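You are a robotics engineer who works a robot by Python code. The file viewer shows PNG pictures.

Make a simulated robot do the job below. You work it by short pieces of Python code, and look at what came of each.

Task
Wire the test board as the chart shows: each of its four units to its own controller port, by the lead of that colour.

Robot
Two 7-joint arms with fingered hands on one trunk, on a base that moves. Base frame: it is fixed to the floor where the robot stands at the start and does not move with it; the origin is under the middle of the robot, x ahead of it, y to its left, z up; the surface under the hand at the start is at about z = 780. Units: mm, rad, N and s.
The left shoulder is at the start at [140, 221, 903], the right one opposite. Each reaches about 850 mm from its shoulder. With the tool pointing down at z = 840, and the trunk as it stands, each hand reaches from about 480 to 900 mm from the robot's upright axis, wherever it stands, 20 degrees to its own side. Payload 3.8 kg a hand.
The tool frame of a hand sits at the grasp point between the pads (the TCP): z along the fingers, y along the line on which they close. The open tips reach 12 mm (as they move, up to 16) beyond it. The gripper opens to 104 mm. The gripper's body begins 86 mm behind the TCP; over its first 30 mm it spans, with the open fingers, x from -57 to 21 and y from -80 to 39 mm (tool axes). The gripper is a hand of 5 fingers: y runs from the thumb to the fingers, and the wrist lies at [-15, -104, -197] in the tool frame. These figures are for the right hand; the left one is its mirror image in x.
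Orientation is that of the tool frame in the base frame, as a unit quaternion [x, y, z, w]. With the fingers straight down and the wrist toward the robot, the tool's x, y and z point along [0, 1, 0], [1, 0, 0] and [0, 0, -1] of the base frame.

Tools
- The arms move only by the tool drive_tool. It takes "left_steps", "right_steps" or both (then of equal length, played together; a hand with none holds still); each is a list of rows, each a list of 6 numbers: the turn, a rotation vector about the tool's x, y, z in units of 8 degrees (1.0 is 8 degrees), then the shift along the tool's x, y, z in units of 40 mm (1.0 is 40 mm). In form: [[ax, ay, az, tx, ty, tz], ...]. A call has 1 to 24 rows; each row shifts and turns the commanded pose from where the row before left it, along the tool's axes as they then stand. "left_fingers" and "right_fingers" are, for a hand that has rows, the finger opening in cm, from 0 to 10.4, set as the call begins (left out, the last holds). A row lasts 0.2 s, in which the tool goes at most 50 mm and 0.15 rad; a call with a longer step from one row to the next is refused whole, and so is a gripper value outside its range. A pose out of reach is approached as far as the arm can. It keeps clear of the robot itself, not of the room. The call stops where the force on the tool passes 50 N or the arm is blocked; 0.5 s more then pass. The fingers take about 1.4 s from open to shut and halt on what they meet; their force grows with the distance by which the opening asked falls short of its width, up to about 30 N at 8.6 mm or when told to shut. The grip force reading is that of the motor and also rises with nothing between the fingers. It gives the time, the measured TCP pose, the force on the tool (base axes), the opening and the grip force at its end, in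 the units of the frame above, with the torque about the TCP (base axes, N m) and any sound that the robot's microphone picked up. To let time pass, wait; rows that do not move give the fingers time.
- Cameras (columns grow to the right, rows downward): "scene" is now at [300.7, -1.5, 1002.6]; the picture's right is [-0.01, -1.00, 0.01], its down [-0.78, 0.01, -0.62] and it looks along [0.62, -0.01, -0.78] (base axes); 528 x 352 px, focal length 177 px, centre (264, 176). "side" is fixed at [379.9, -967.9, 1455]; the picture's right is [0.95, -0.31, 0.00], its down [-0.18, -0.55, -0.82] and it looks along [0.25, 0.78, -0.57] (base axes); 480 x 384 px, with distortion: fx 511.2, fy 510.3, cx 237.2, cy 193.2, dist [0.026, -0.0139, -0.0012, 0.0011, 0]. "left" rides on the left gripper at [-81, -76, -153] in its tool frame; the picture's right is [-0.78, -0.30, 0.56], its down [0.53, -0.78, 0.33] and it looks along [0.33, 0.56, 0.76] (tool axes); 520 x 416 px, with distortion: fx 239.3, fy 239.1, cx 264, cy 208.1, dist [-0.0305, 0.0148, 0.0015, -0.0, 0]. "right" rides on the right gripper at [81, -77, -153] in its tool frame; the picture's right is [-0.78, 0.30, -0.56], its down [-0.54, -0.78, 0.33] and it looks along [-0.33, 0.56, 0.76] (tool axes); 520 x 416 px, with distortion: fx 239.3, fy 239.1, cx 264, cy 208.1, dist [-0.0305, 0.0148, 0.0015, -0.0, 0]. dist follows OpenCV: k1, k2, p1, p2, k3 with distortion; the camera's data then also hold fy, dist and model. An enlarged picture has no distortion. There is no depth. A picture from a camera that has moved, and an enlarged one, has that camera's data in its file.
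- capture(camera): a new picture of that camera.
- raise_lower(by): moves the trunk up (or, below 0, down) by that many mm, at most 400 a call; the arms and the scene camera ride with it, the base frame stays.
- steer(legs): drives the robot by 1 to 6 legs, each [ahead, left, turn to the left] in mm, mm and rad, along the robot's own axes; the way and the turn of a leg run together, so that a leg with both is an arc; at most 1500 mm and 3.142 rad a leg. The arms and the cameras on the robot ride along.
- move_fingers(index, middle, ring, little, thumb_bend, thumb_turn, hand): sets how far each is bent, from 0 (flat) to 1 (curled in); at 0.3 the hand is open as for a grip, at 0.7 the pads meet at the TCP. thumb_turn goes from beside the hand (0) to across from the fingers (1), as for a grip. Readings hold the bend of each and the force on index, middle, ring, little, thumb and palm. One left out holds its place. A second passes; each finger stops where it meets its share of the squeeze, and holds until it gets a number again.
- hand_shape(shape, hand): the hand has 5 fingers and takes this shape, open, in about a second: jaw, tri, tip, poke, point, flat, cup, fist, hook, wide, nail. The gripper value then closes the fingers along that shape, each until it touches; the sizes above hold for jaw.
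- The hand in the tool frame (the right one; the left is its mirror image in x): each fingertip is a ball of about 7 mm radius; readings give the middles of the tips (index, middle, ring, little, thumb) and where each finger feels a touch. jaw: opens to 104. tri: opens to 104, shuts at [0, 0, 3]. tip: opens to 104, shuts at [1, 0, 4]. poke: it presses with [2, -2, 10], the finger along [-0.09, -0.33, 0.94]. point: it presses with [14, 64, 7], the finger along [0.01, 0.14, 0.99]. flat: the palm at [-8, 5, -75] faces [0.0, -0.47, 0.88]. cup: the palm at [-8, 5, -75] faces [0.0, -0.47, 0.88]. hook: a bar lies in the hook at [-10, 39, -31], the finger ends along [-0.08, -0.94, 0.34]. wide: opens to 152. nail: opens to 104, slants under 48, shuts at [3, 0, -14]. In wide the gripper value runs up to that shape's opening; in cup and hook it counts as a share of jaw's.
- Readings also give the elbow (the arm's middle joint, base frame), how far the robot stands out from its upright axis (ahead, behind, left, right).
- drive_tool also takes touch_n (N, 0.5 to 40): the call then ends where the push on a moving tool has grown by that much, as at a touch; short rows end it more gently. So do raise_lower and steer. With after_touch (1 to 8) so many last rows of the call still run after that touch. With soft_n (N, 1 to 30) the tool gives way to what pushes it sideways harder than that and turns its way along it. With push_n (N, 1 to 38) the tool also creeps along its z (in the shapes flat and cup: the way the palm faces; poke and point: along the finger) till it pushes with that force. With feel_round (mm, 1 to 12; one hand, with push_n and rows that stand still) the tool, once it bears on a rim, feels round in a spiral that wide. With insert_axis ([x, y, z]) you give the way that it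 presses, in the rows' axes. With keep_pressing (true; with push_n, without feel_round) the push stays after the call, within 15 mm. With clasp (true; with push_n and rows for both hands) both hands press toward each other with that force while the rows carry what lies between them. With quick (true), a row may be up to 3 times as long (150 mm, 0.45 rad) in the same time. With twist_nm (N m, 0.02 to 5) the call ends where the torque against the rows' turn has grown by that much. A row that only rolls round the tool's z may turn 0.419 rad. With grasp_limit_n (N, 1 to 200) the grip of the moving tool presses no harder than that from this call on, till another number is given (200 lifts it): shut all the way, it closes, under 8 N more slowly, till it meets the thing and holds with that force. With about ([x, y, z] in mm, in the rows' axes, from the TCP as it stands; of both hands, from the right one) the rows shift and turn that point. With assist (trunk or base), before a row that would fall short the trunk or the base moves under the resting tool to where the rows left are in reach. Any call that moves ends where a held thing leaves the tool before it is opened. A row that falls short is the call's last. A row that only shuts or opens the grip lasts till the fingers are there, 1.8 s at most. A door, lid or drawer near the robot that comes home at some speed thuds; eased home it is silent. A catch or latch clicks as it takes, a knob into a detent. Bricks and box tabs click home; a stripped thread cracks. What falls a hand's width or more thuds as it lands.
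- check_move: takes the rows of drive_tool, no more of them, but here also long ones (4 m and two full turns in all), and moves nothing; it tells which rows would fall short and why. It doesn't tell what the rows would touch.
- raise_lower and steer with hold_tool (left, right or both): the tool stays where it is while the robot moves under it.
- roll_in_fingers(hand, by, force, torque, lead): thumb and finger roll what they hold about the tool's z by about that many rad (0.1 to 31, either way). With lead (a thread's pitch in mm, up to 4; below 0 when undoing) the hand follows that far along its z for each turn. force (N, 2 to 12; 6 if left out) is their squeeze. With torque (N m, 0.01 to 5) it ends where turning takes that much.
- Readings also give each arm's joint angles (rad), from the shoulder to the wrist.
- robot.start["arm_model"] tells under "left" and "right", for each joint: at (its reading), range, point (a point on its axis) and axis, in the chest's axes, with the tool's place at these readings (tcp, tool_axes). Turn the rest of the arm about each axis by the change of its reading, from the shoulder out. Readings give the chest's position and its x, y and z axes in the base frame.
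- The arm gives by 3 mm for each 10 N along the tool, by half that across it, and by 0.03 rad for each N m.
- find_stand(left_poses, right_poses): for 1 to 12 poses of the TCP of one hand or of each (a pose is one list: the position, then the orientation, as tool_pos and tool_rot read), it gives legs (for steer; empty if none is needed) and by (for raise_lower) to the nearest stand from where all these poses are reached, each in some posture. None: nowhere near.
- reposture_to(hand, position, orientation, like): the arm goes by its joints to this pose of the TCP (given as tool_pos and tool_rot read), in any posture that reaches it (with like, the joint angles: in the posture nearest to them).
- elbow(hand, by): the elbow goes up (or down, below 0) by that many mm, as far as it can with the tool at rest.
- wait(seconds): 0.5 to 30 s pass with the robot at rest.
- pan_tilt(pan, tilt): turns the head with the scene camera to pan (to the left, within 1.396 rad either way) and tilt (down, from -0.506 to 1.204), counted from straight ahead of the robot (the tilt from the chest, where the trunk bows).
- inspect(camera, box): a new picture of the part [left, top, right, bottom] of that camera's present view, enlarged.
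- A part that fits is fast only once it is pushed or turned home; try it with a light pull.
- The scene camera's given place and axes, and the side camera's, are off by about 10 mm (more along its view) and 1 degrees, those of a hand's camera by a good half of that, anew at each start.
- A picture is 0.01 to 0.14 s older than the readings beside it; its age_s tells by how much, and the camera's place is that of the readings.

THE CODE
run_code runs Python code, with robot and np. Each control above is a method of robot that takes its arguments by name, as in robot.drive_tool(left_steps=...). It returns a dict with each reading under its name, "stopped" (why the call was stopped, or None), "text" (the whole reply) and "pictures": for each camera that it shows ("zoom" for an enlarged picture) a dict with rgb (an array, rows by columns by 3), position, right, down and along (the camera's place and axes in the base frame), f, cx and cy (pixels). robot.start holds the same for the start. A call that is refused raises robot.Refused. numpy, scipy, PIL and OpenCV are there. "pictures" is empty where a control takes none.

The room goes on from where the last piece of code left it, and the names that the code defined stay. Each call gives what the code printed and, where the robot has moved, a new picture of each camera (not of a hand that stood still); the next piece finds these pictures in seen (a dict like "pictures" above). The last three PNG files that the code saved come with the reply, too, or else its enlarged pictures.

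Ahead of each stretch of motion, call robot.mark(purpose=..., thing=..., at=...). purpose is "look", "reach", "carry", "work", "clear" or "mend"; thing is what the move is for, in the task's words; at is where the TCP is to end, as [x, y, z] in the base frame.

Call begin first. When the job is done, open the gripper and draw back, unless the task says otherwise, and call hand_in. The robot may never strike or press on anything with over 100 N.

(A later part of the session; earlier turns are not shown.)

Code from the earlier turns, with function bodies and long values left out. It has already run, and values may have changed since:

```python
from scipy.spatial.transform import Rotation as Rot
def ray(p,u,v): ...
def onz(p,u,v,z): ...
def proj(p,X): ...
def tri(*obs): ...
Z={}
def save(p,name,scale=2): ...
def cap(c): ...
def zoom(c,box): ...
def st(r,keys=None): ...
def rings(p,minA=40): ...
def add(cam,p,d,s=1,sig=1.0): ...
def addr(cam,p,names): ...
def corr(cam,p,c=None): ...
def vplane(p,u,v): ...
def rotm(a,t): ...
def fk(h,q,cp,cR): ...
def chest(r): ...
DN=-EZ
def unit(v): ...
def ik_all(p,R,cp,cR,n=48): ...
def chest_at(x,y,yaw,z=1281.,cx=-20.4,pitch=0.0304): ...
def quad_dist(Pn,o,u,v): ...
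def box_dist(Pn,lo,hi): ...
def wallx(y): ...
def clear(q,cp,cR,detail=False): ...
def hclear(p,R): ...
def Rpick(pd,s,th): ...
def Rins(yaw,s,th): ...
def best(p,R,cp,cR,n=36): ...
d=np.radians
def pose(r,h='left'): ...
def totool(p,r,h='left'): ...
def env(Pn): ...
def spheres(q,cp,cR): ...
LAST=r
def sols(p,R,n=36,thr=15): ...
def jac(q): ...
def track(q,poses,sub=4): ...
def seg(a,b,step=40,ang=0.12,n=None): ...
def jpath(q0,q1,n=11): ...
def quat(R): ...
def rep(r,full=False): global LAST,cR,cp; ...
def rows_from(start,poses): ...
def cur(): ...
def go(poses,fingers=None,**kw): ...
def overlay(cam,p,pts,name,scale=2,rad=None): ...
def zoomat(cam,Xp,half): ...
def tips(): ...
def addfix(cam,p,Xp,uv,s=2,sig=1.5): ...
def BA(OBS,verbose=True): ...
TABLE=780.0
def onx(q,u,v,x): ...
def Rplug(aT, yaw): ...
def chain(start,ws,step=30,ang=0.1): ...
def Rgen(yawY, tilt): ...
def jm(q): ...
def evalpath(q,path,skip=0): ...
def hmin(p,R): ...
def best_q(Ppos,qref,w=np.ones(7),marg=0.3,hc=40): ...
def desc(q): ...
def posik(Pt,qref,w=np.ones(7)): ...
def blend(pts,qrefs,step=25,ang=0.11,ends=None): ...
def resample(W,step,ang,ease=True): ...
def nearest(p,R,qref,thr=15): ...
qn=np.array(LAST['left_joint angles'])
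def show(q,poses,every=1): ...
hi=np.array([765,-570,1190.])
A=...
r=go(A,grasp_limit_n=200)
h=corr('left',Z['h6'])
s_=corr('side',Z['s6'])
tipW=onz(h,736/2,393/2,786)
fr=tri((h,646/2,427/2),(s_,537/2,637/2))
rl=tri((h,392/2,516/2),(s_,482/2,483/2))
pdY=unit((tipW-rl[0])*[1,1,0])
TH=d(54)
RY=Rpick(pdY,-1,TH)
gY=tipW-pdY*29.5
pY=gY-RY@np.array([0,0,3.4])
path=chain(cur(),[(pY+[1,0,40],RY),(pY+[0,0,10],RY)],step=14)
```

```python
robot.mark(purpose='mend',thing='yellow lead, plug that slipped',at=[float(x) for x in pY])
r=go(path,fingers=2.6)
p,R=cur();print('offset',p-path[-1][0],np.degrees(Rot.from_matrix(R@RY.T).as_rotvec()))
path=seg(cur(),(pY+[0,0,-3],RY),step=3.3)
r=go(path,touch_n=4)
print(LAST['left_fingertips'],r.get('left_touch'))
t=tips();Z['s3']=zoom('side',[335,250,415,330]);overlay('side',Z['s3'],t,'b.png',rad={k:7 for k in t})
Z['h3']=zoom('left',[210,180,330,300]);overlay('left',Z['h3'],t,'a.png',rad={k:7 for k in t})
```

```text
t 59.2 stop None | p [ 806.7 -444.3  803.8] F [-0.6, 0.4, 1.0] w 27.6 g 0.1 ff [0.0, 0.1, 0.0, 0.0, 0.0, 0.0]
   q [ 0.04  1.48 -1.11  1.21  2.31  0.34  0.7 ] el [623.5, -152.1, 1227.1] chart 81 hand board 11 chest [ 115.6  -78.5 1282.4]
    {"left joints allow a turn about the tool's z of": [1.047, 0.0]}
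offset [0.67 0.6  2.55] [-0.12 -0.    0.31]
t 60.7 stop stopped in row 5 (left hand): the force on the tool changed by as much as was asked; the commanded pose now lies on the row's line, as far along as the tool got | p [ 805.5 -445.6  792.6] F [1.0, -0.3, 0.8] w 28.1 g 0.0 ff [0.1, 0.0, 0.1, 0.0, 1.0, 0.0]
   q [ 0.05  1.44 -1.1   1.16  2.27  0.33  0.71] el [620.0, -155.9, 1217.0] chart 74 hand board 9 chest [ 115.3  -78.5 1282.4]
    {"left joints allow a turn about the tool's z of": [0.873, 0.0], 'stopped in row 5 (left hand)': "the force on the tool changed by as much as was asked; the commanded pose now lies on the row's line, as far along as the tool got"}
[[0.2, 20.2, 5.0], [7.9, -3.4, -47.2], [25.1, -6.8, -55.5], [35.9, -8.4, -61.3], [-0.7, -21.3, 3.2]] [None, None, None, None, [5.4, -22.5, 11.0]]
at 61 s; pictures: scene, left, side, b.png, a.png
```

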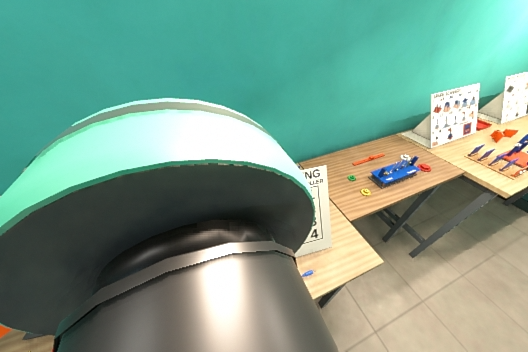

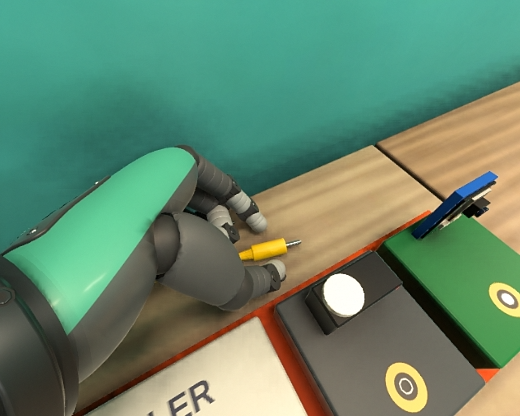

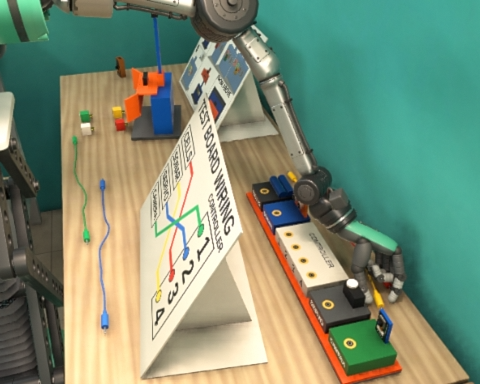

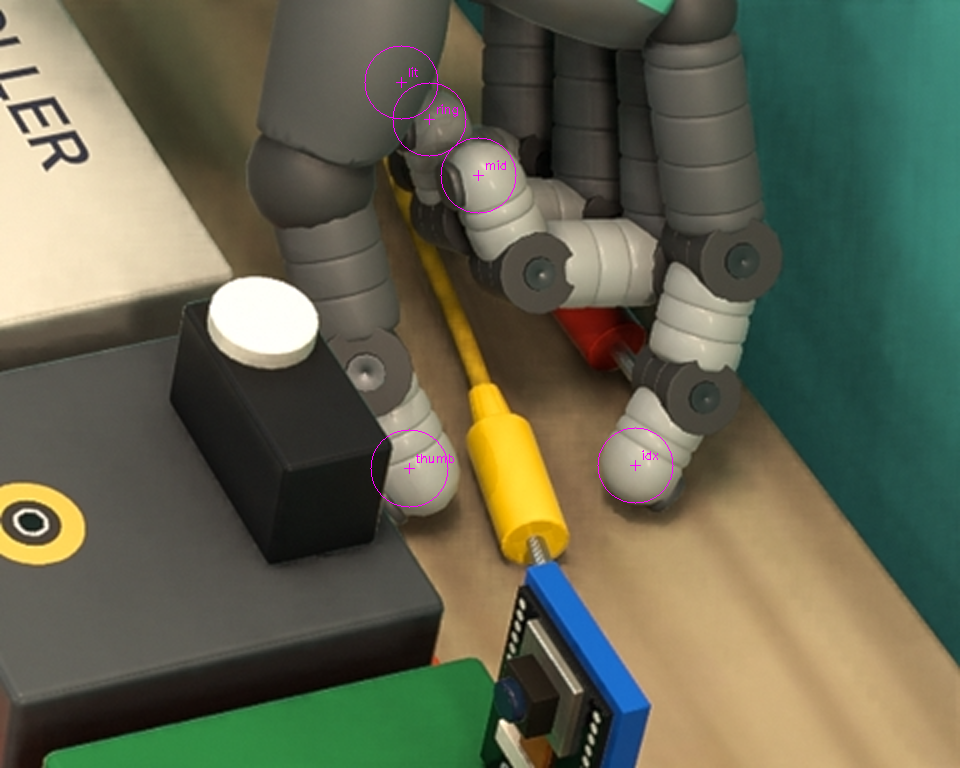

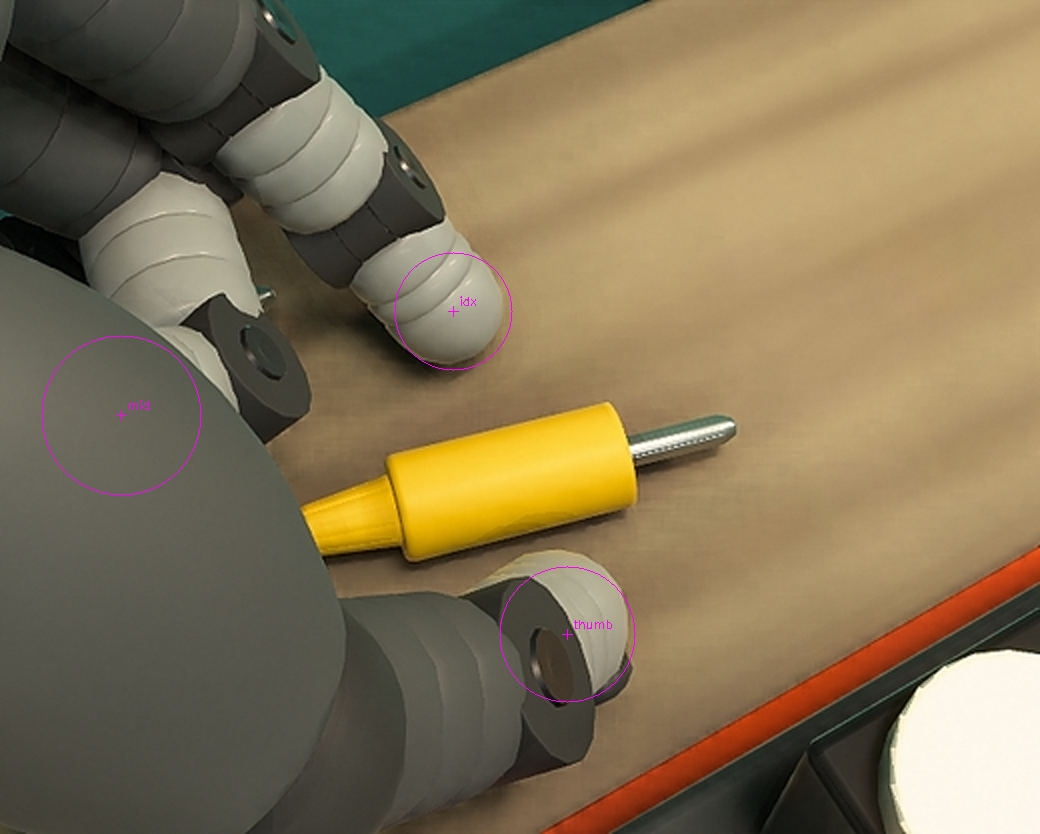

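```python
p,R=cur()
r=robot.drive_tool(left_steps=[[0,0,0,0,0,0]]*7,left_fingers=0,grasp_limit_n=14,push_n=4,insert_axis=[float(x) for x in R.T@DN]);rep(r)
print(LAST['left_fingertips'],r.get('left_touch'))
t=tips();Z['s4']=zoom('side',[335,250,415,330]);overlay('side',Z['s4'],t,'b.png',rad={k:7 for k in t})
Z['h4']=zoom('left',[210,180,330,300]);overlay('left',Z['h4'],t,'a.png',rad={k:7 for k in t})
```

```text
t 64.2 stop None | p [ 805.4 -445.4  792.3] F [0.0, 1.0, 4.0] w 6.6 g 10.9 ff [9.1, 0.1, 0.1, 0.0, 9.1, 0.1]
   q [ 0.05  1.43 -1.1   1.15  2.27  0.34  0.72] el [618.7, -153.1, 1215.5] chart 73 hand board 8 chest [ 114.8  -76.9 1282.2]
    {"left joints allow a turn about the tool's z of": [0.873, 0.0]}
[[-1.1, 8.9, 4.0], [8.2, -2.8, -56.8], [25.0, -4.2, -64.8], [36.9, -5.7, -70.5], [-2.6, -11.5, 2.4]] [[0.4, 4.2, 5.1], None, None, None, [-0.2, -5.3, 4.7]]
at 64 s; pictures: scene, left, side, b.png, a.png
```

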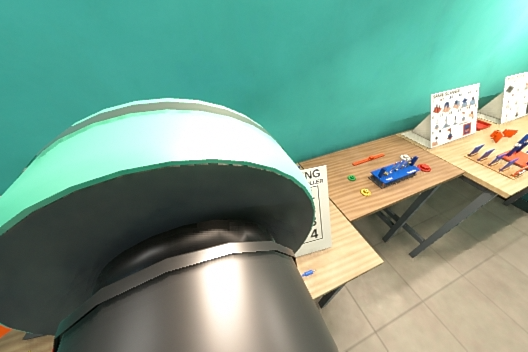

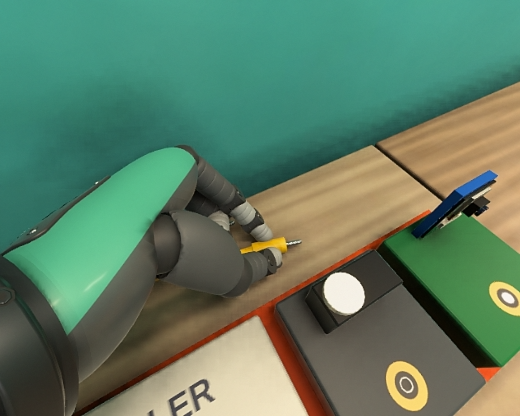

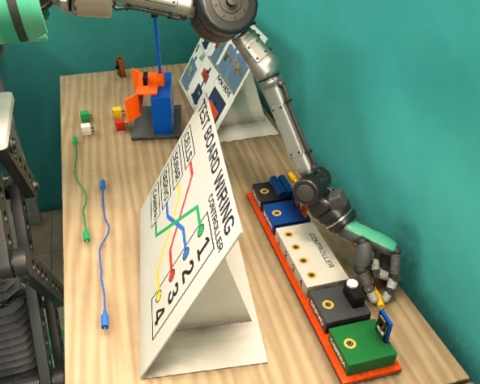

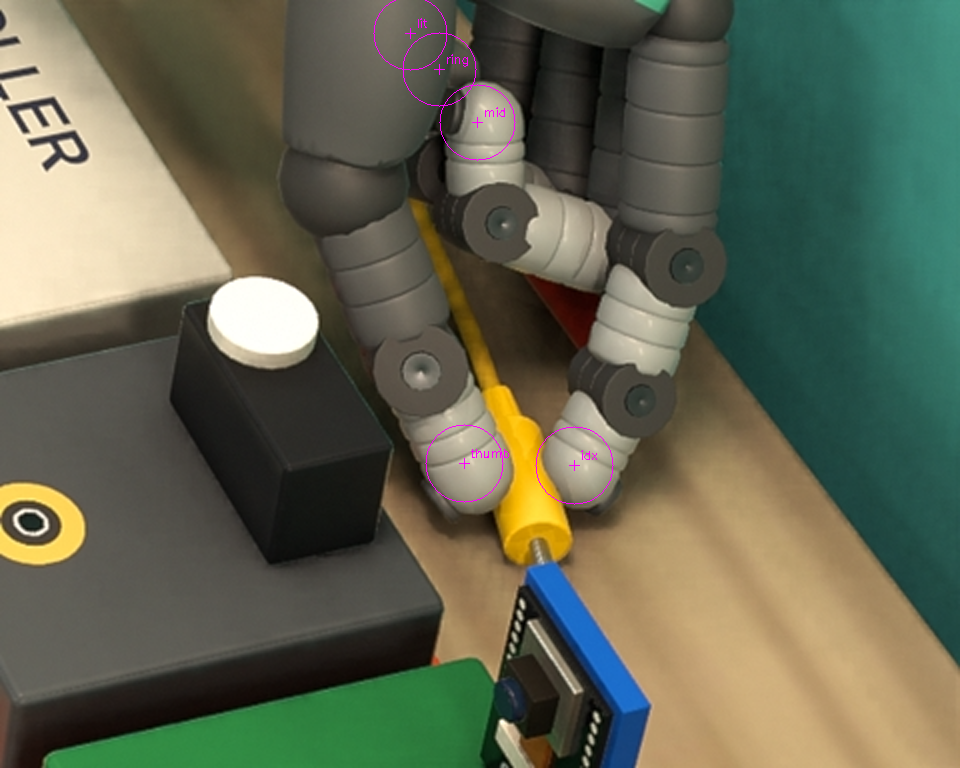

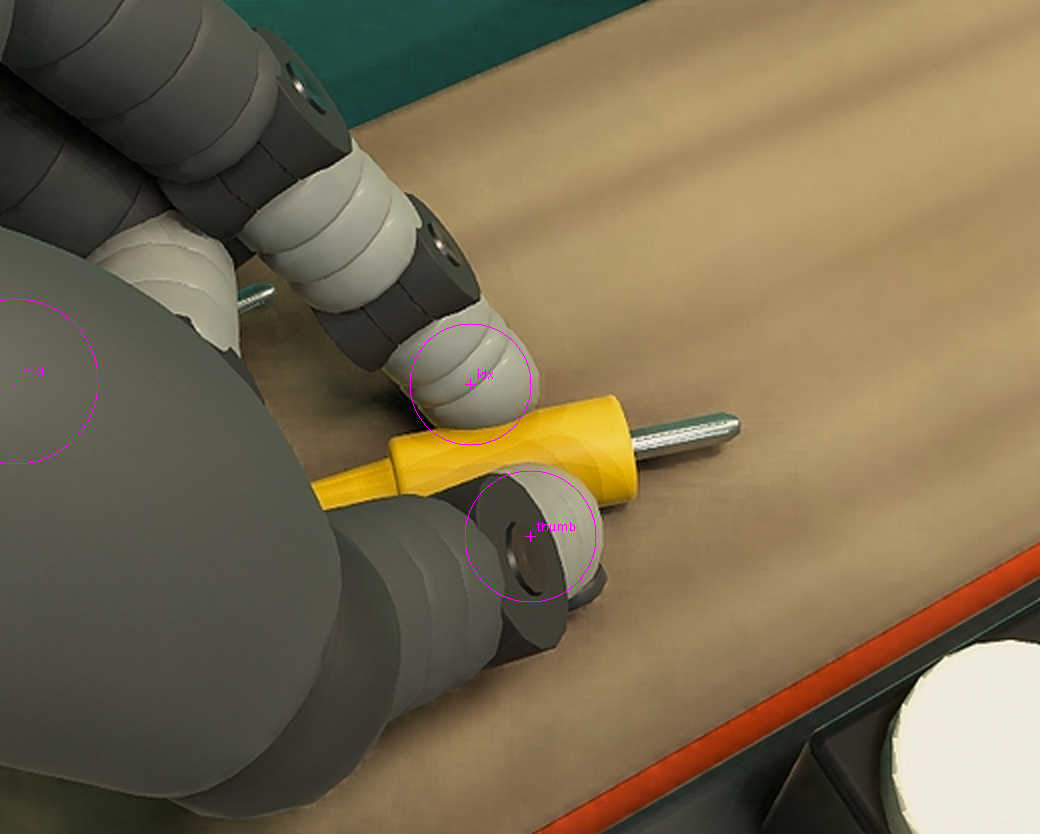

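```python
robot.mark(purpose='carry',thing='yellow lead, first plug to controller port 4',at=[703,-386,840])
p,R=cur()
path=[(p,R),(p+[0,0,2],R)]+seg((p+[0,0,2],R),(p+[-1,2,26],R),step=8)
r=go(path,grasp_limit_n=6)
print(LAST['left_fingertips'],r.get('left_touch'))
t=tips();Z['s5']=zoomat('side',cur()[0],40);overlay('side',Z['s5'],t,'b.png',rad={k:7 for k in t})
Z['h5']=zoom('left',[210,180,330,300]);overlay('left',Z['h5'],t,'a.png',rad={k:7 for k in t})
```

```text
t 65.9 stop None | p [ 805.1 -441.4  814. ] F [0.4, -0.3, -0.6] w 9.0 g 3.1 ff [1.9, 0.1, 0.1, 0.1, 2.0, 0.0]
   q [ 0.03  1.52 -1.11  1.25  2.31  0.35  0.71] el [623.8, -153.1, 1244.0] chart 85 hand board 11 chest [ 115.9  -77.1 1281.7]
    {"left joints allow a turn about the tool's z of": [1.047, 0.0]}
[[-1.1, 8.9, 4.0], [7.9, -3.8, -54.0], [25.1, -6.0, -61.9], [35.7, -7.2, -66.8], [-1.8, -12.0, 2.1]] [[0.7, 3.8, 5.7], None, None, None, [-0.2, -6.9, 5.6]]
at 66 s; pictures: scene, left, side, b.png, a.png
```

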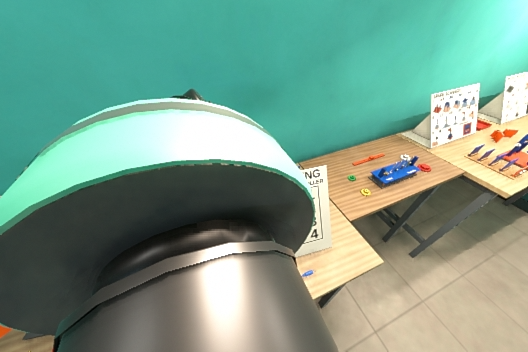

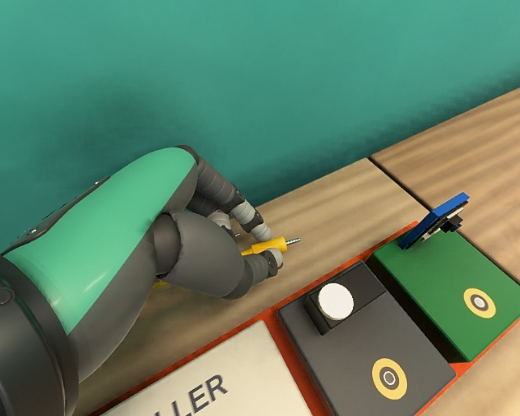

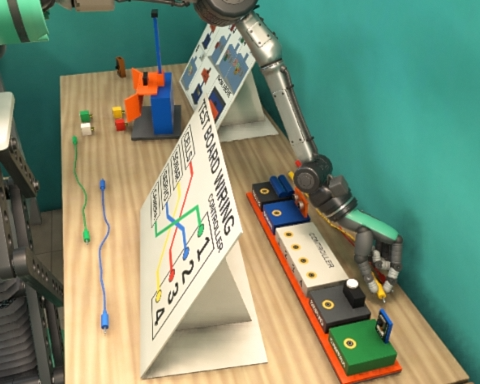

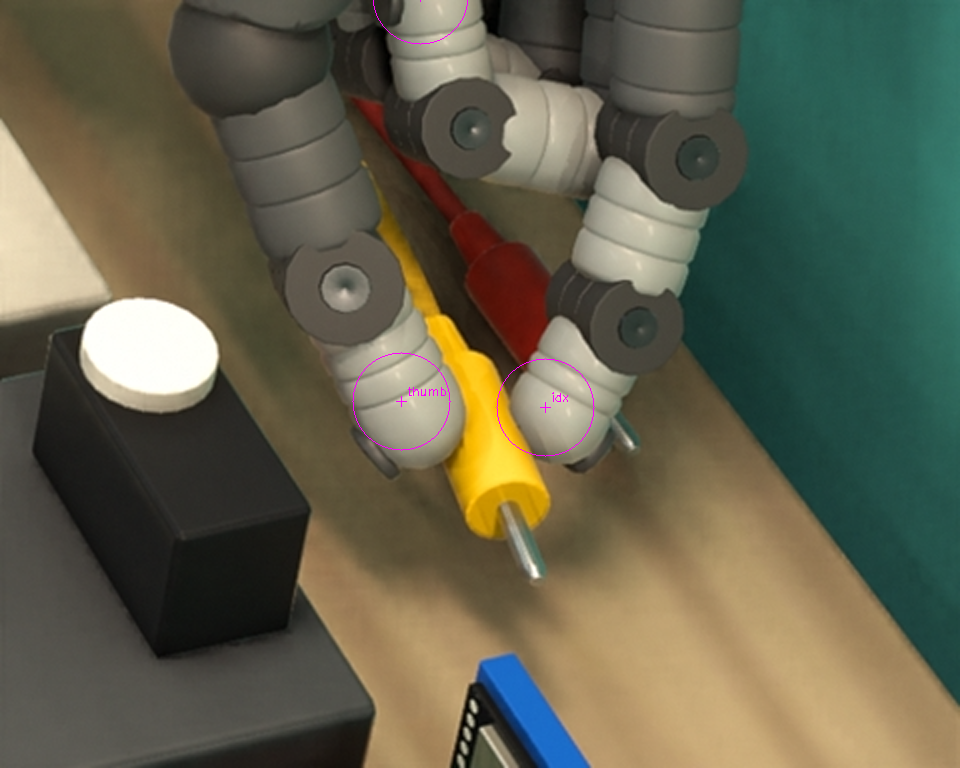

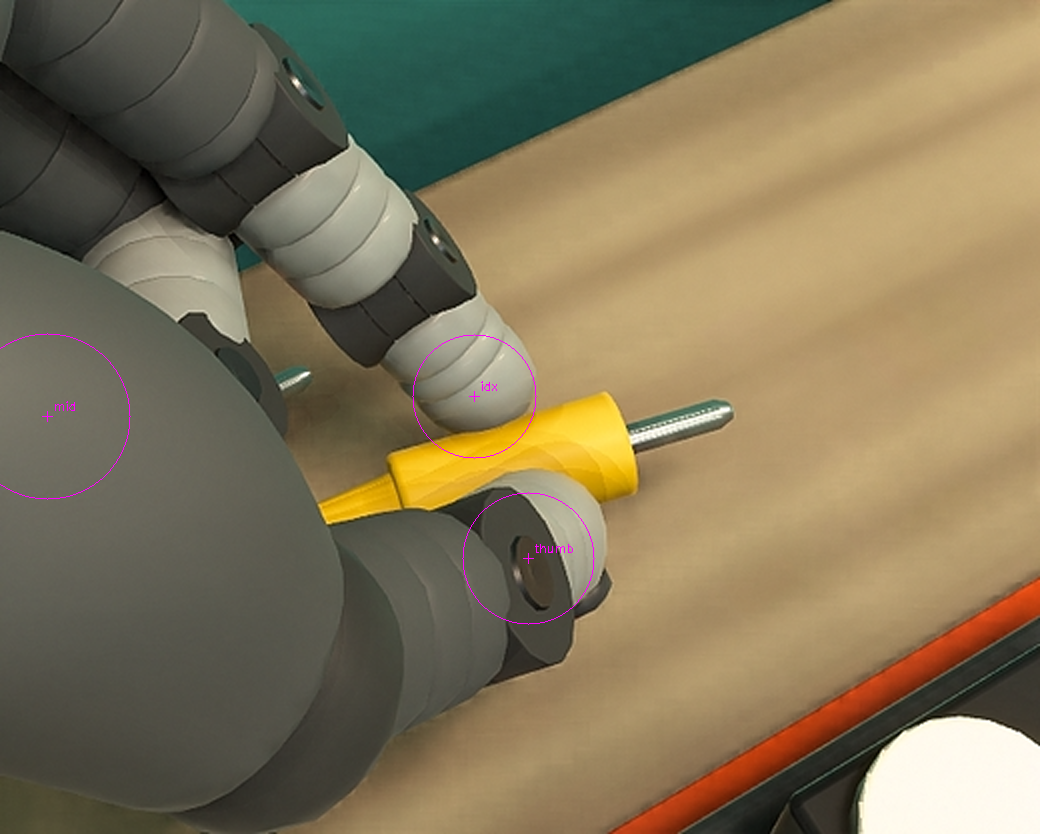

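```python
def plugfit(tipH,frH,rearH,tipS,frS,rearS,zh,zs):
    hs=totool(corr('left',zh),LAST);ss=totool(corr('side',zs),LAST);o=[]
    for a,b in((tipH,tipS),(frH,frS),(rearH,rearS)):
        x,e=tri((hs,a[0]/2,a[1]/2),(ss,b[0]/2,b[1]/2));o.append(x);print(x,e)
    a=unit(o[0]-o[2]);c=np.array([-1,-1.5,3.2]);off=(o[0]-c)-a*((o[0]-c)@a)
    print('axis',a,'theta',round(np.degrees(np.arctan2(-a[0],a[2])),1),'off pinch',off,'tip dist',(o[0]-c)@a)
    return o[0],a
tipT,aT=plugfit((733,410),(632,441),(405,486),(538,579),(506,507),(458,372),Z['h5'],Z['s5'])
p,R=cur()
path=seg((p,R),(p+[-1,2,16],R),step=3)
r=go(path,grasp_limit_n=9.5)
print(LAST['left_fingertips'],r.get('left_touch'))
t=tips();Z['s5']=zoomat('side',cur()[0],40);overlay('side',Z['s5'],t,'b.png',rad={k:7 for k in t})
Z['h5']=zoom('left',[210,180,330,300]);overlay('left',Z['h5'],t,'a.png',rad={k:7 for k in t})
```

```text
[-21.87   0.21  24.  ] [0.2, 0.2]
[-12.16  -0.63  15.73] [0.3, 0.3]
[ 8.54  0.56 -0.05] [0.9, 0.9]
axis [-0.78 -0.01  0.62] theta 51.7 off pinch [2.07 1.97 2.65] tip dist 29.25473959749195
t 67.4 stop None | p [ 804.1 -441.   830.8] F [0.4, 0.5, 0.7] w 9.1 g 4.1 ff [2.4, 0.0, 0.1, 0.0, 2.5, 0.0]
   q [ 0.02  1.59 -1.11  1.33  2.35  0.37  0.7 ] el [626.2, -152.8, 1261.1] chart 91 hand board 20 chest [ 115.9  -77.1 1281.7]
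    {"left joints allow a turn about the tool's z of": [1.222, 0.0]}
[[-0.8, 8.7, 3.0], [7.7, -3.1, -55.1], [25.9, -6.4, -63.0], [36.0, -6.5, -68.6], [-1.6, -11.8, 2.9]] [[0.2, 3.5, 5.4], None, None, None, [0.5, -5.9, 5.6]]
at 68 s; pictures: scene, left, side, b.png, a.png
```

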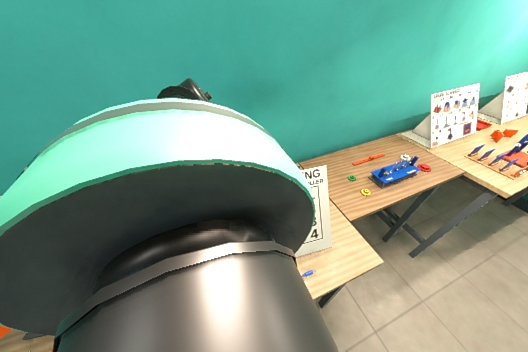

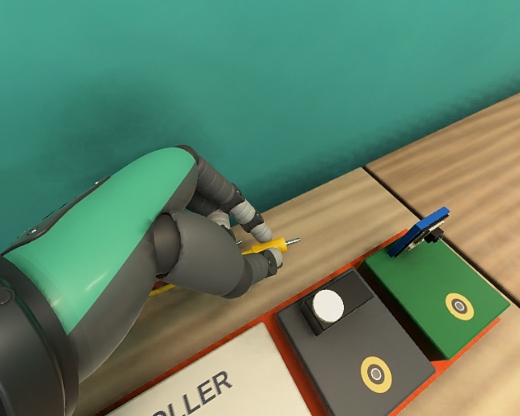

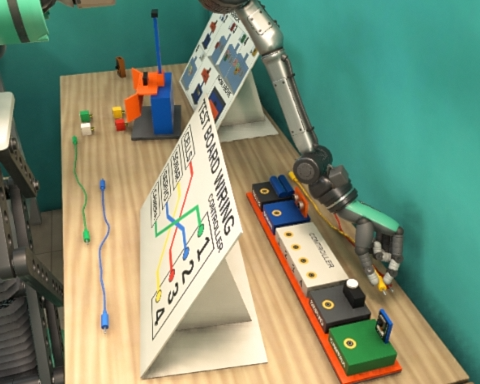

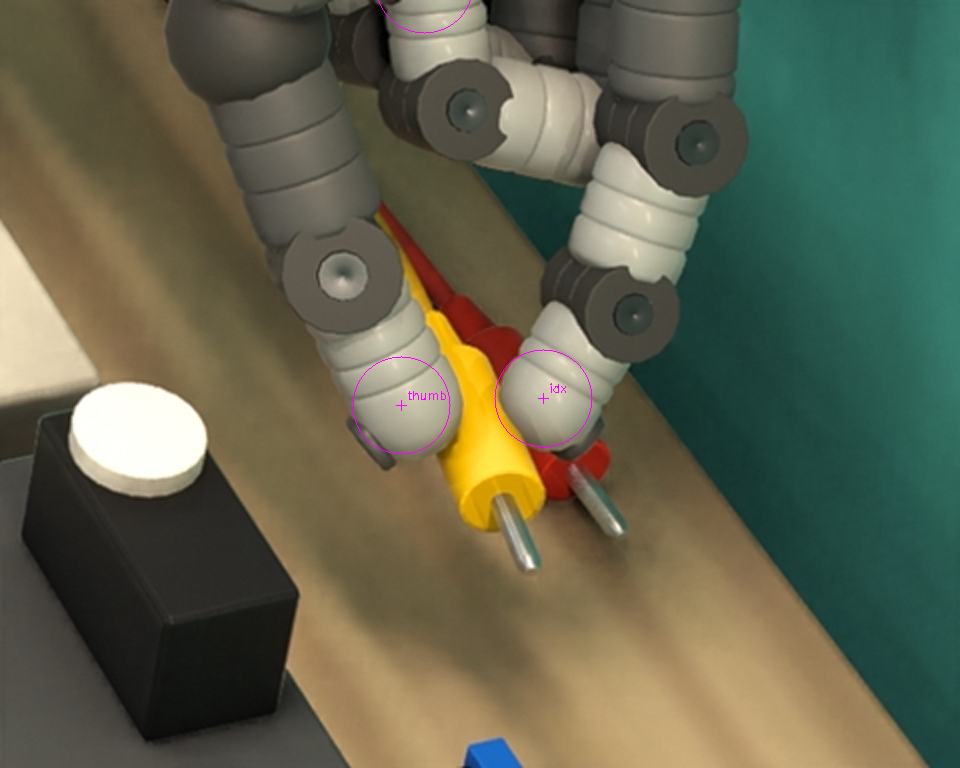

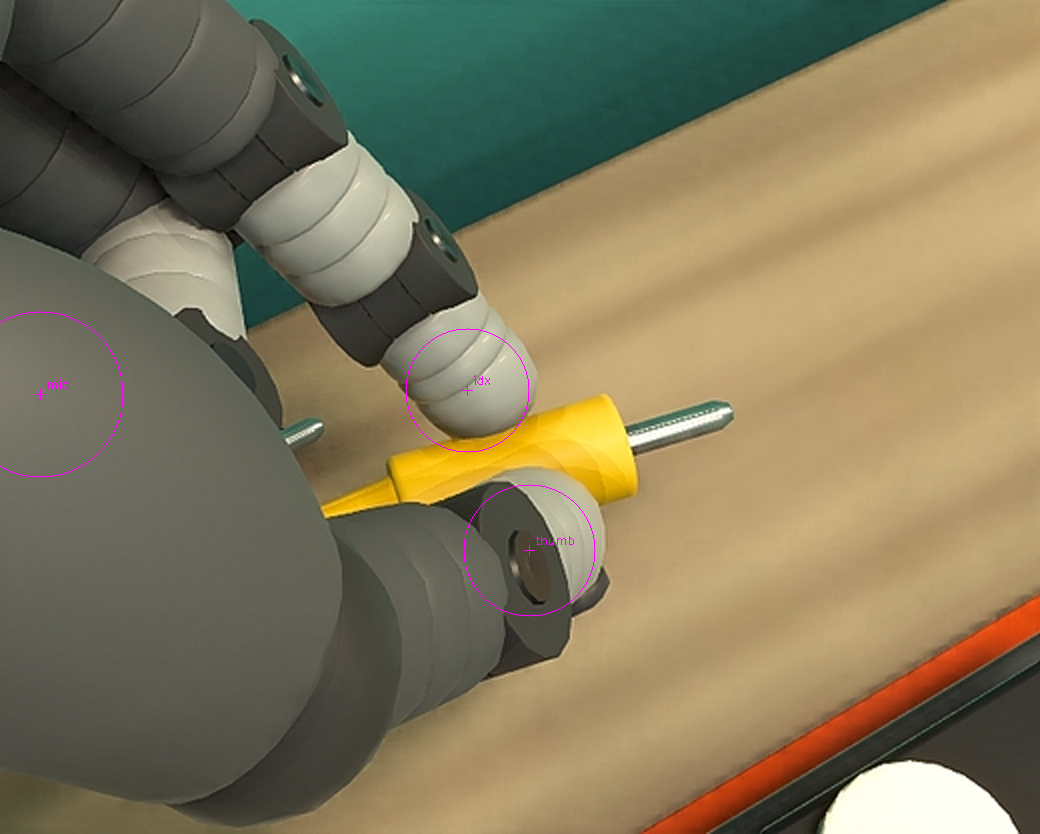

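```python
qn=np.array(LAST['left_joint angles'])
hi=np.array([765,-570,1190.])
A=blend([cur()[0],(797,-445,1010),(785,-490,1135),hi],[qn,None,None,[0.2,1.95,-1.2,1.35,1.7,0.6,0.4]],step=20,ends=(cur()[1],None))
print(len(A));qa=show(qn,A,5)
r=go(A)
print(LAST['left_fingertips'],r.get('left_touch'))
Z['h7']=zoom('left',[210,180,330,300]);save(Z['h7'],'a.png')
Z['s7']=zoom('side',[280,60,480,384]);save(Z['s7'],'b.png')
```

```text
23
0 [ 804. -441.  839.] [ 0.02  1.62 -1.12  1.34  2.34  0.37  0.7 ] el [ 627. -150. 1267.] chart 96 hand wall 21 pin -107 -2 err 0.0
5 [ 801. -442.  932.] [ 0.02  1.91 -1.16  1.57  2.15  0.44  0.66] el [ 619. -150. 1352.] wall 126 hand wall 18 pin -121 -11 err 0.0
10 [ 796. -447. 1028.] [ 0.06  2.16 -1.22  1.73  1.97  0.59  0.62] el [ 594. -142. 1419.] wall 131 hand wall 28 pin -130 -18 err 0.0
15 [ 788. -479. 1118.] [ 0.12  2.26 -1.21  1.75  1.82  0.78  0.56] el [ 579. -130. 1445.] wall 128 hand wall 39 pin -136 -21 err 0.0
20 [ 770. -548. 1181.] [ 0.14  2.18 -1.05  1.63  1.74  0.86  0.48] el [ 590. -134. 1427.] wall 118 hand wall 57 pin -139 -21 err 0.0
22 [ 765. -570. 1190.] [ 0.13  2.13 -0.99  1.59  1.74  0.85  0.45] el [ 596. -139. 1416.] wall 118 hand wall 61 pin -140 -20 err 0.0
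t 70.0 stop stopped in row 11 (left hand): the held thing left the tool; the commanded pose is now the measured one | p [ 798.3 -446.   984.6] F [0.3, -0.5, 0.1] w 0.1 g 4.6 ff [0.0, 0.0, 0.0, 0.0, 0.0, 0.1]
   q [ 0.05  2.05 -1.19  1.67  2.07  0.5   0.61] el [605.0, -149.0, 1391.3] wall 128 hand wall 23 chest [ 116.9  -77.1 1282.4]
    {"left joints allow a turn about the tool's z of": [1.571, -0.524], 'heard': 'thud', 'stopped in row 11 (left hand)': 'the held thing left the tool; the commanded pose is now the measured one'}
[[-1.3, 6.1, 4.3], [8.6, -3.9, -46.7], [25.8, -7.7, -56.7], [36.2, -8.6, -62.1], [0.2, -6.6, 2.8]] None
at 70 s; pictures: scene, left, side, a.png, b.png
```

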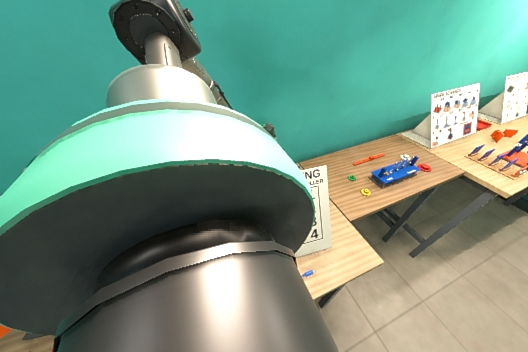

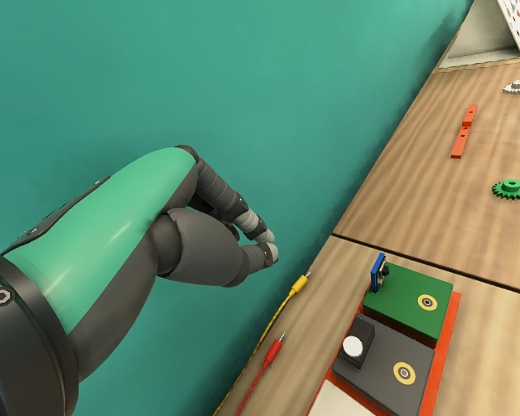

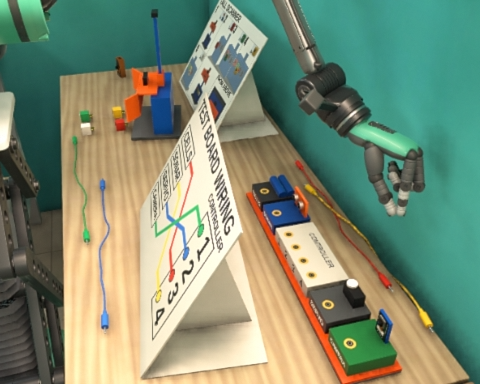

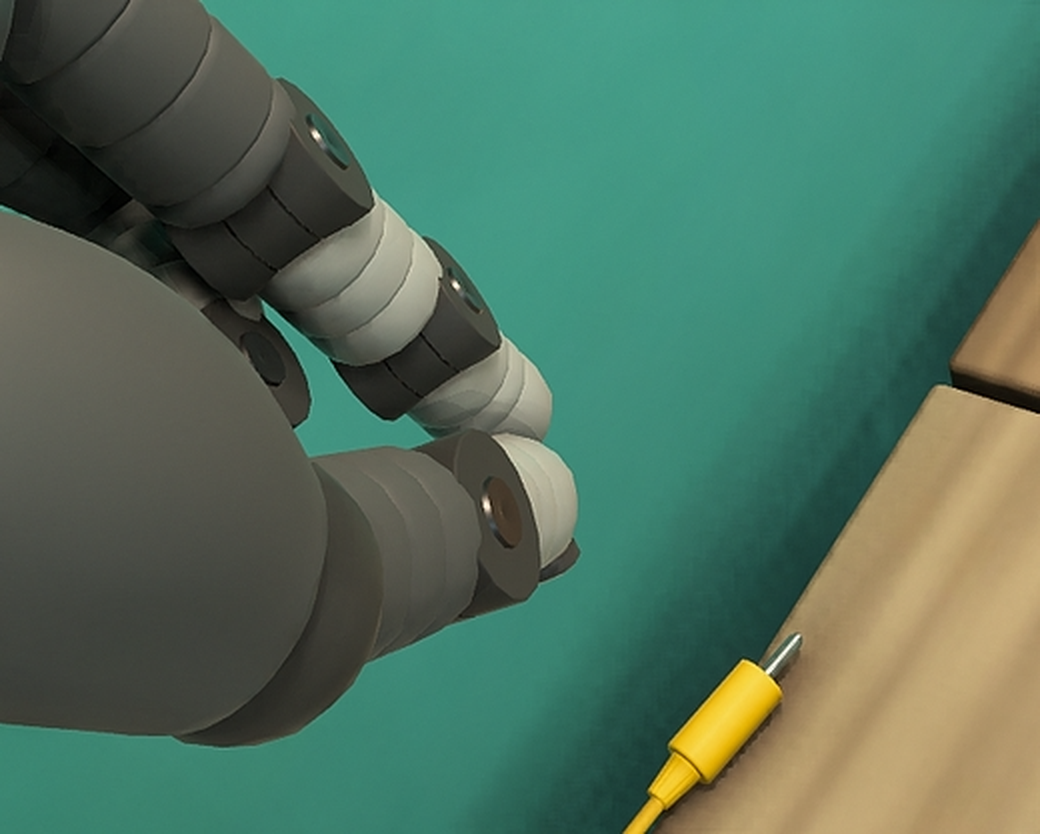

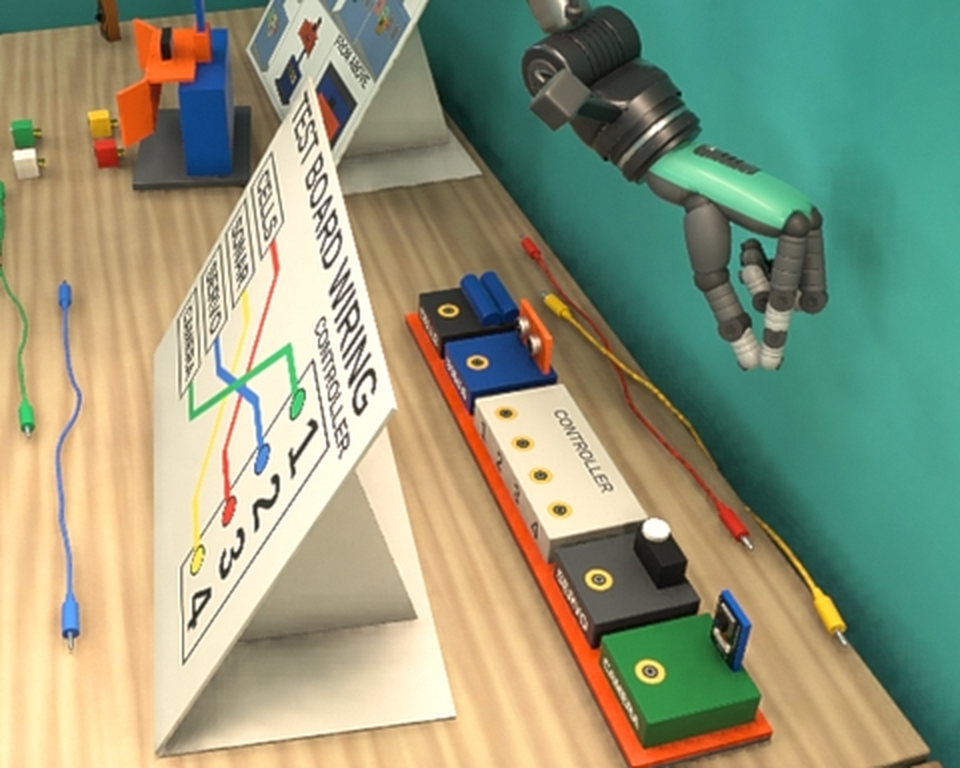

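```python
Z['s8']=zoom('side',[370,270,450,334]);save(Z['s8'],'a.png')
Z['s8b']=zoom('side',[285,150,405,246]);save(Z['s8b'],'b.png')
Z['h8']=zoom('left',[190,250,390,410]);save(Z['h8'],'c.png')
```

```text
at 70 s; pictures: a.png, b.png, c.png
```

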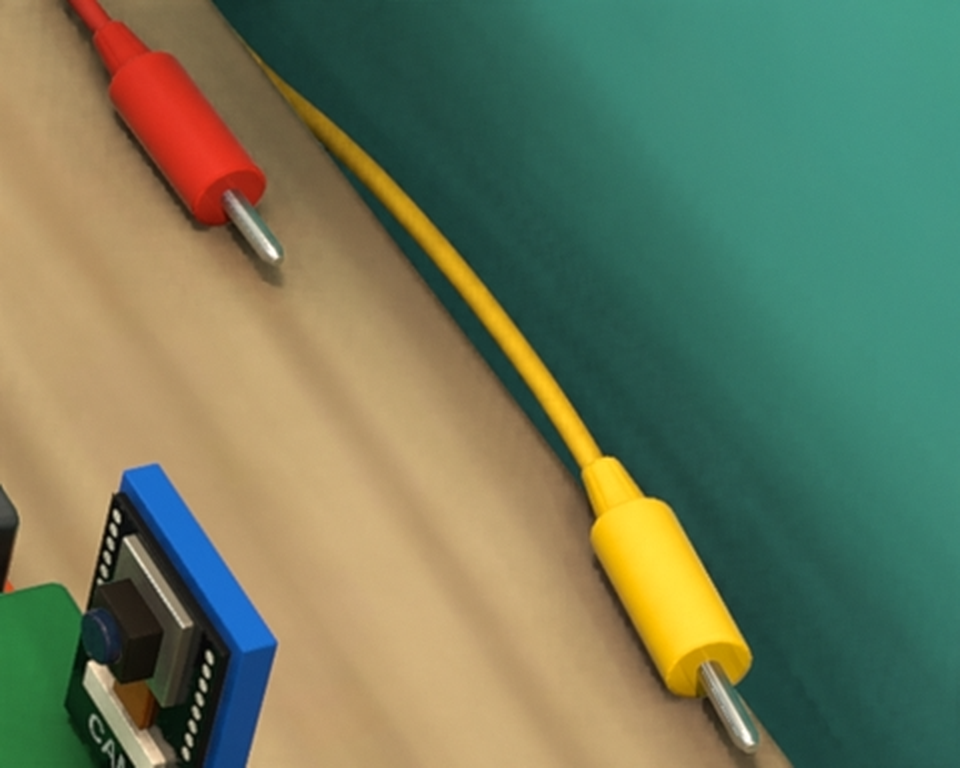

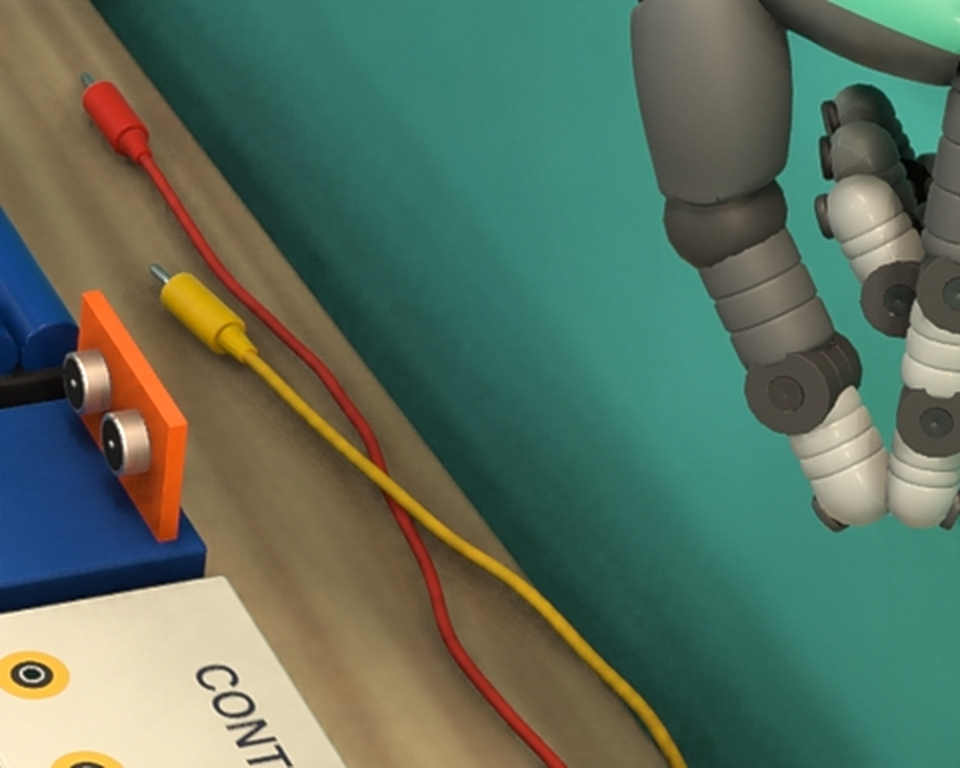

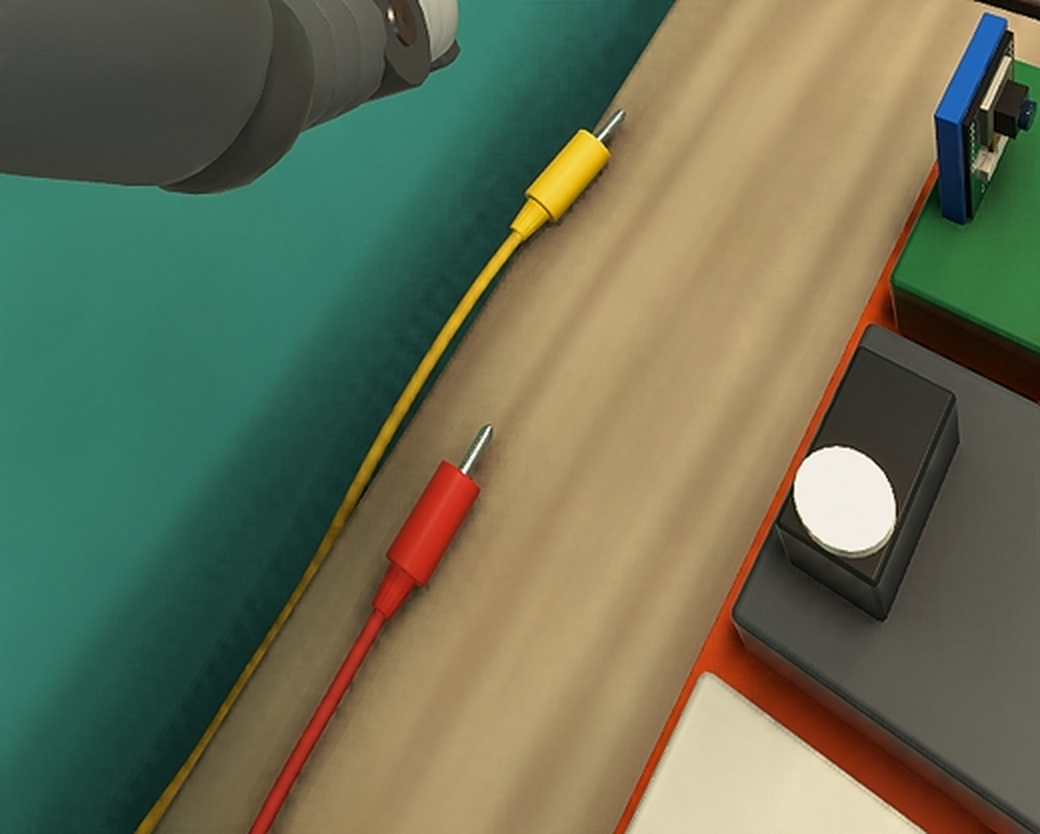

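```python
h=corr('left',Z['h8']);s_=corr('side',Z['s8']);sb=corr('side',Z['s8b'])
for n,(a,b) in dict(tip=((624,112),(752,748)),front=((597,139),(709,668)),relief=((518,233),(598,462)),rtip=((489,426),(277,262)),rrel=((381,613),(106,28))).items():
    print(n,tri((h,a[0]/2,a[1]/2),(s_,b[0]/2,b[1]/2)))
print('edge side',[onz(s_,u/2,v/2,780) for u,v in[(211,0),(400,252),(790,765)]])
print('edge hand',[onz(h,u/2,v/2,780) for u,v in[(679,0),(420,412),(160,830)]])
def curve_tri(p1,pts1,p2,pts2):
    pts2=np.array(pts2,float);tt=np.linspace(0,len(pts2)-1,300);dense=np.c_[np.interp(tt,np.arange(len(pts2)),pts2[:,0]),np.interp(tt,np.arange(len(pts2)),pts2[:,1])]
    for u,v in pts1:
        rs=[tri((p1,u/2,v/2),(p2,a/2,b/2)) for a,b in dense];x,e=min(rs,key=lambda t:t[1][0]);print('  ',x,e)
curve_tri(s_,[(560,405),(480,300),(400,205),(320,122)],h,[(518,233),(475,292),(437,350),(400,408),(365,472),(330,540),(295,598)])
print('B tip',onz(sb,152/2,266/2,786),'relief',onz(sb,250/2,356/2,786))
print('ycable',[onz(sb,u/2,v/2,783).round() for u,v in[(320,425),(385,485),(450,540),(515,580),(600,665)]])
print('rcable',[onz(sb,u/2,v/2,782).round() for u,v in[(148,157),(215,268),(305,352),(365,435),(420,555),(447,635),(560,765)]])
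```

```text
tip (array([ 848.36, -536.49,  785.74]), [0.8, 0.8])
front (array([ 850.44, -524.  ,  787.35]), [0.4, 0.4])
relief (array([ 857.56, -487.57,  787.31]), [0.7, 0.7])
rtip (array([ 837.45, -438.36,  785.7 ]), [0.2, 0.2])
rrel (array([ 838.17, -388.85,  787.28]), [0.4, 0.4])
edge side [array([ 862.36, -382.23,  780.  ]), array([ 860.01, -437.84,  780.  ]), array([ 856.51, -536.81,  780.  ])]
edge hand [array([ 852.73, -583.94,  780.  ]), array([ 858.82, -433.14,  780.  ]), array([ 862.55, -326.06,  780.  ])]
   [ 851.97 -484.    797.44] [0.2, 0.2]
   [ 856.89 -459.18  792.19] [0.0, 0.0]
   [ 861.85 -433.45  784.96] [0.0, 0.0]
   [ 863.49 -410.92  780.34] [0.0, 0.0]
B tip [830.89 -77.02 786.  ] relief [ 838.23 -126.85  786.  ]
ycable [array([ 844., -159.,  783.]), array([ 849., -189.,  783.]), array([ 854., -216.,  783.]), array([ 862., -237.,  783.]), array([ 866., -275.,  783.])]
rcable [array([857., -17., 782.]), array([850., -78., 782.]), array([ 857., -125.,  782.]), array([ 855., -166.,  782.]), array([ 844., -218.,  782.]), array([ 835., -250.,  782.]), array([ 838., -305.,  782.])]
at 70 s; pictures: none, as the robot has not moved
```

```python
robot.mark(purpose='mend',thing='yellow lead, plug at the table edge',at=[808,-510,793])
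r=robot.hand_shape(shape='nail',hand='left');rep(r);print(LAST['left_fingertips'],LAST['left_bend'])
Rm=Rgen(d(-8),d(-28))
path=chain(cur(),[((800,-490,900),Rm)],step=14,ang=0.09)
show(LAST['left_joint angles'],path,2)
r=go(path,fingers=1.2);print(LAST['left_fingertips'],LAST['left_bend'])
t=tips();Z['s9']=zoomat('side',cur()[0]+[0,0,20],50);overlay('side',Z['s9'],t,'b.png',rad={k:7 for k in t})
Z['h9']=zoom('left',[190,170,310,290]);overlay('left',Z['h9'],t,'a.png',rad={k:7 for k in t})
```

```text
t 71.1 stop None | p [ 797.4 -445.1  985.1] F [-1.1, 0.0, 0.5] w 95.3 g 0.0 ff [0.0, 0.1, 0.0, 0.0, 0.0, 0.0]
   q [ 0.05  2.05 -1.19  1.67  2.07  0.5   0.61] el [607.0, -147.7, 1395.4] wall 130 hand wall 24 chest [ 115.9  -77.8 1282. ]
[[-0.2, 48.9, 5.2], [8.6, -3.9, -46.7], [25.8, -7.7, -56.7], [36.1, -8.3, -63.7], [0.1, -57.5, 2.4]] [0.35, 0.93, 0.95, 0.97, 0.34, 0.98]
0 [ 798. -451.  974.] [ 0.02  2.03 -1.15  1.67  2.21  0.47  0.55] el [ 608. -150. 1386.] wall 134 hand wall 25 pin -123 -15 err 0.0
2 [ 798. -462.  953.] [-0.08  1.98 -1.02  1.64  2.51  0.42  0.41] el [ 612. -164. 1373.] chart 128 hand wall 26 pin -116 -13 err 0.0
4 [ 799. -473.  932.] [-0.26  1.95 -0.84  1.6   2.83  0.39  0.27] el [ 613. -182. 1359.] chart 119 hand wall 28 pin -109 -11 err 0.0
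6 [ 800. -484.  911.] [-0.66  2.04 -0.58  1.53  2.86  0.38  0.46] el [ 599. -231. 1356.] chart 112 hand wall 32 pin -102 -10 err 7.8
7 [ 800. -490.  900.] [-0.83  2.12 -0.5   1.49  2.86  0.36  0.63] el [ 587. -259. 1352.] chart 108 hand wall 31 pin -98 -10 err 10.1
t 73.5 stop None | p [ 799.1 -491.1  899.1] F [-0.4, 0.3, -0.1] w 13.6 g 0.1 ff [0.0, 0.1, 0.0, 0.0, 0.1, 0.0]
   q [-0.93  2.23 -0.54  1.49  2.86  0.36  0.94] el [569.1, -286.1, 1352.1] chart 109 hand wall 32 chest [ 116.2  -77.6 1278.1]
    {"left joints allow a turn about the tool's z of": [1.222, -1.222]}
[[-2.9, 12.5, -13.8], [9.5, -2.9, -47.9], [25.8, -7.7, -56.7], [36.3, -7.3, -61.4], [-2.5, -14.8, -15.8]] [0.74, 0.93, 0.95, 0.96, 0.5, 1.0]
at 74 s; pictures: scene, left, side, b.png, a.png
```

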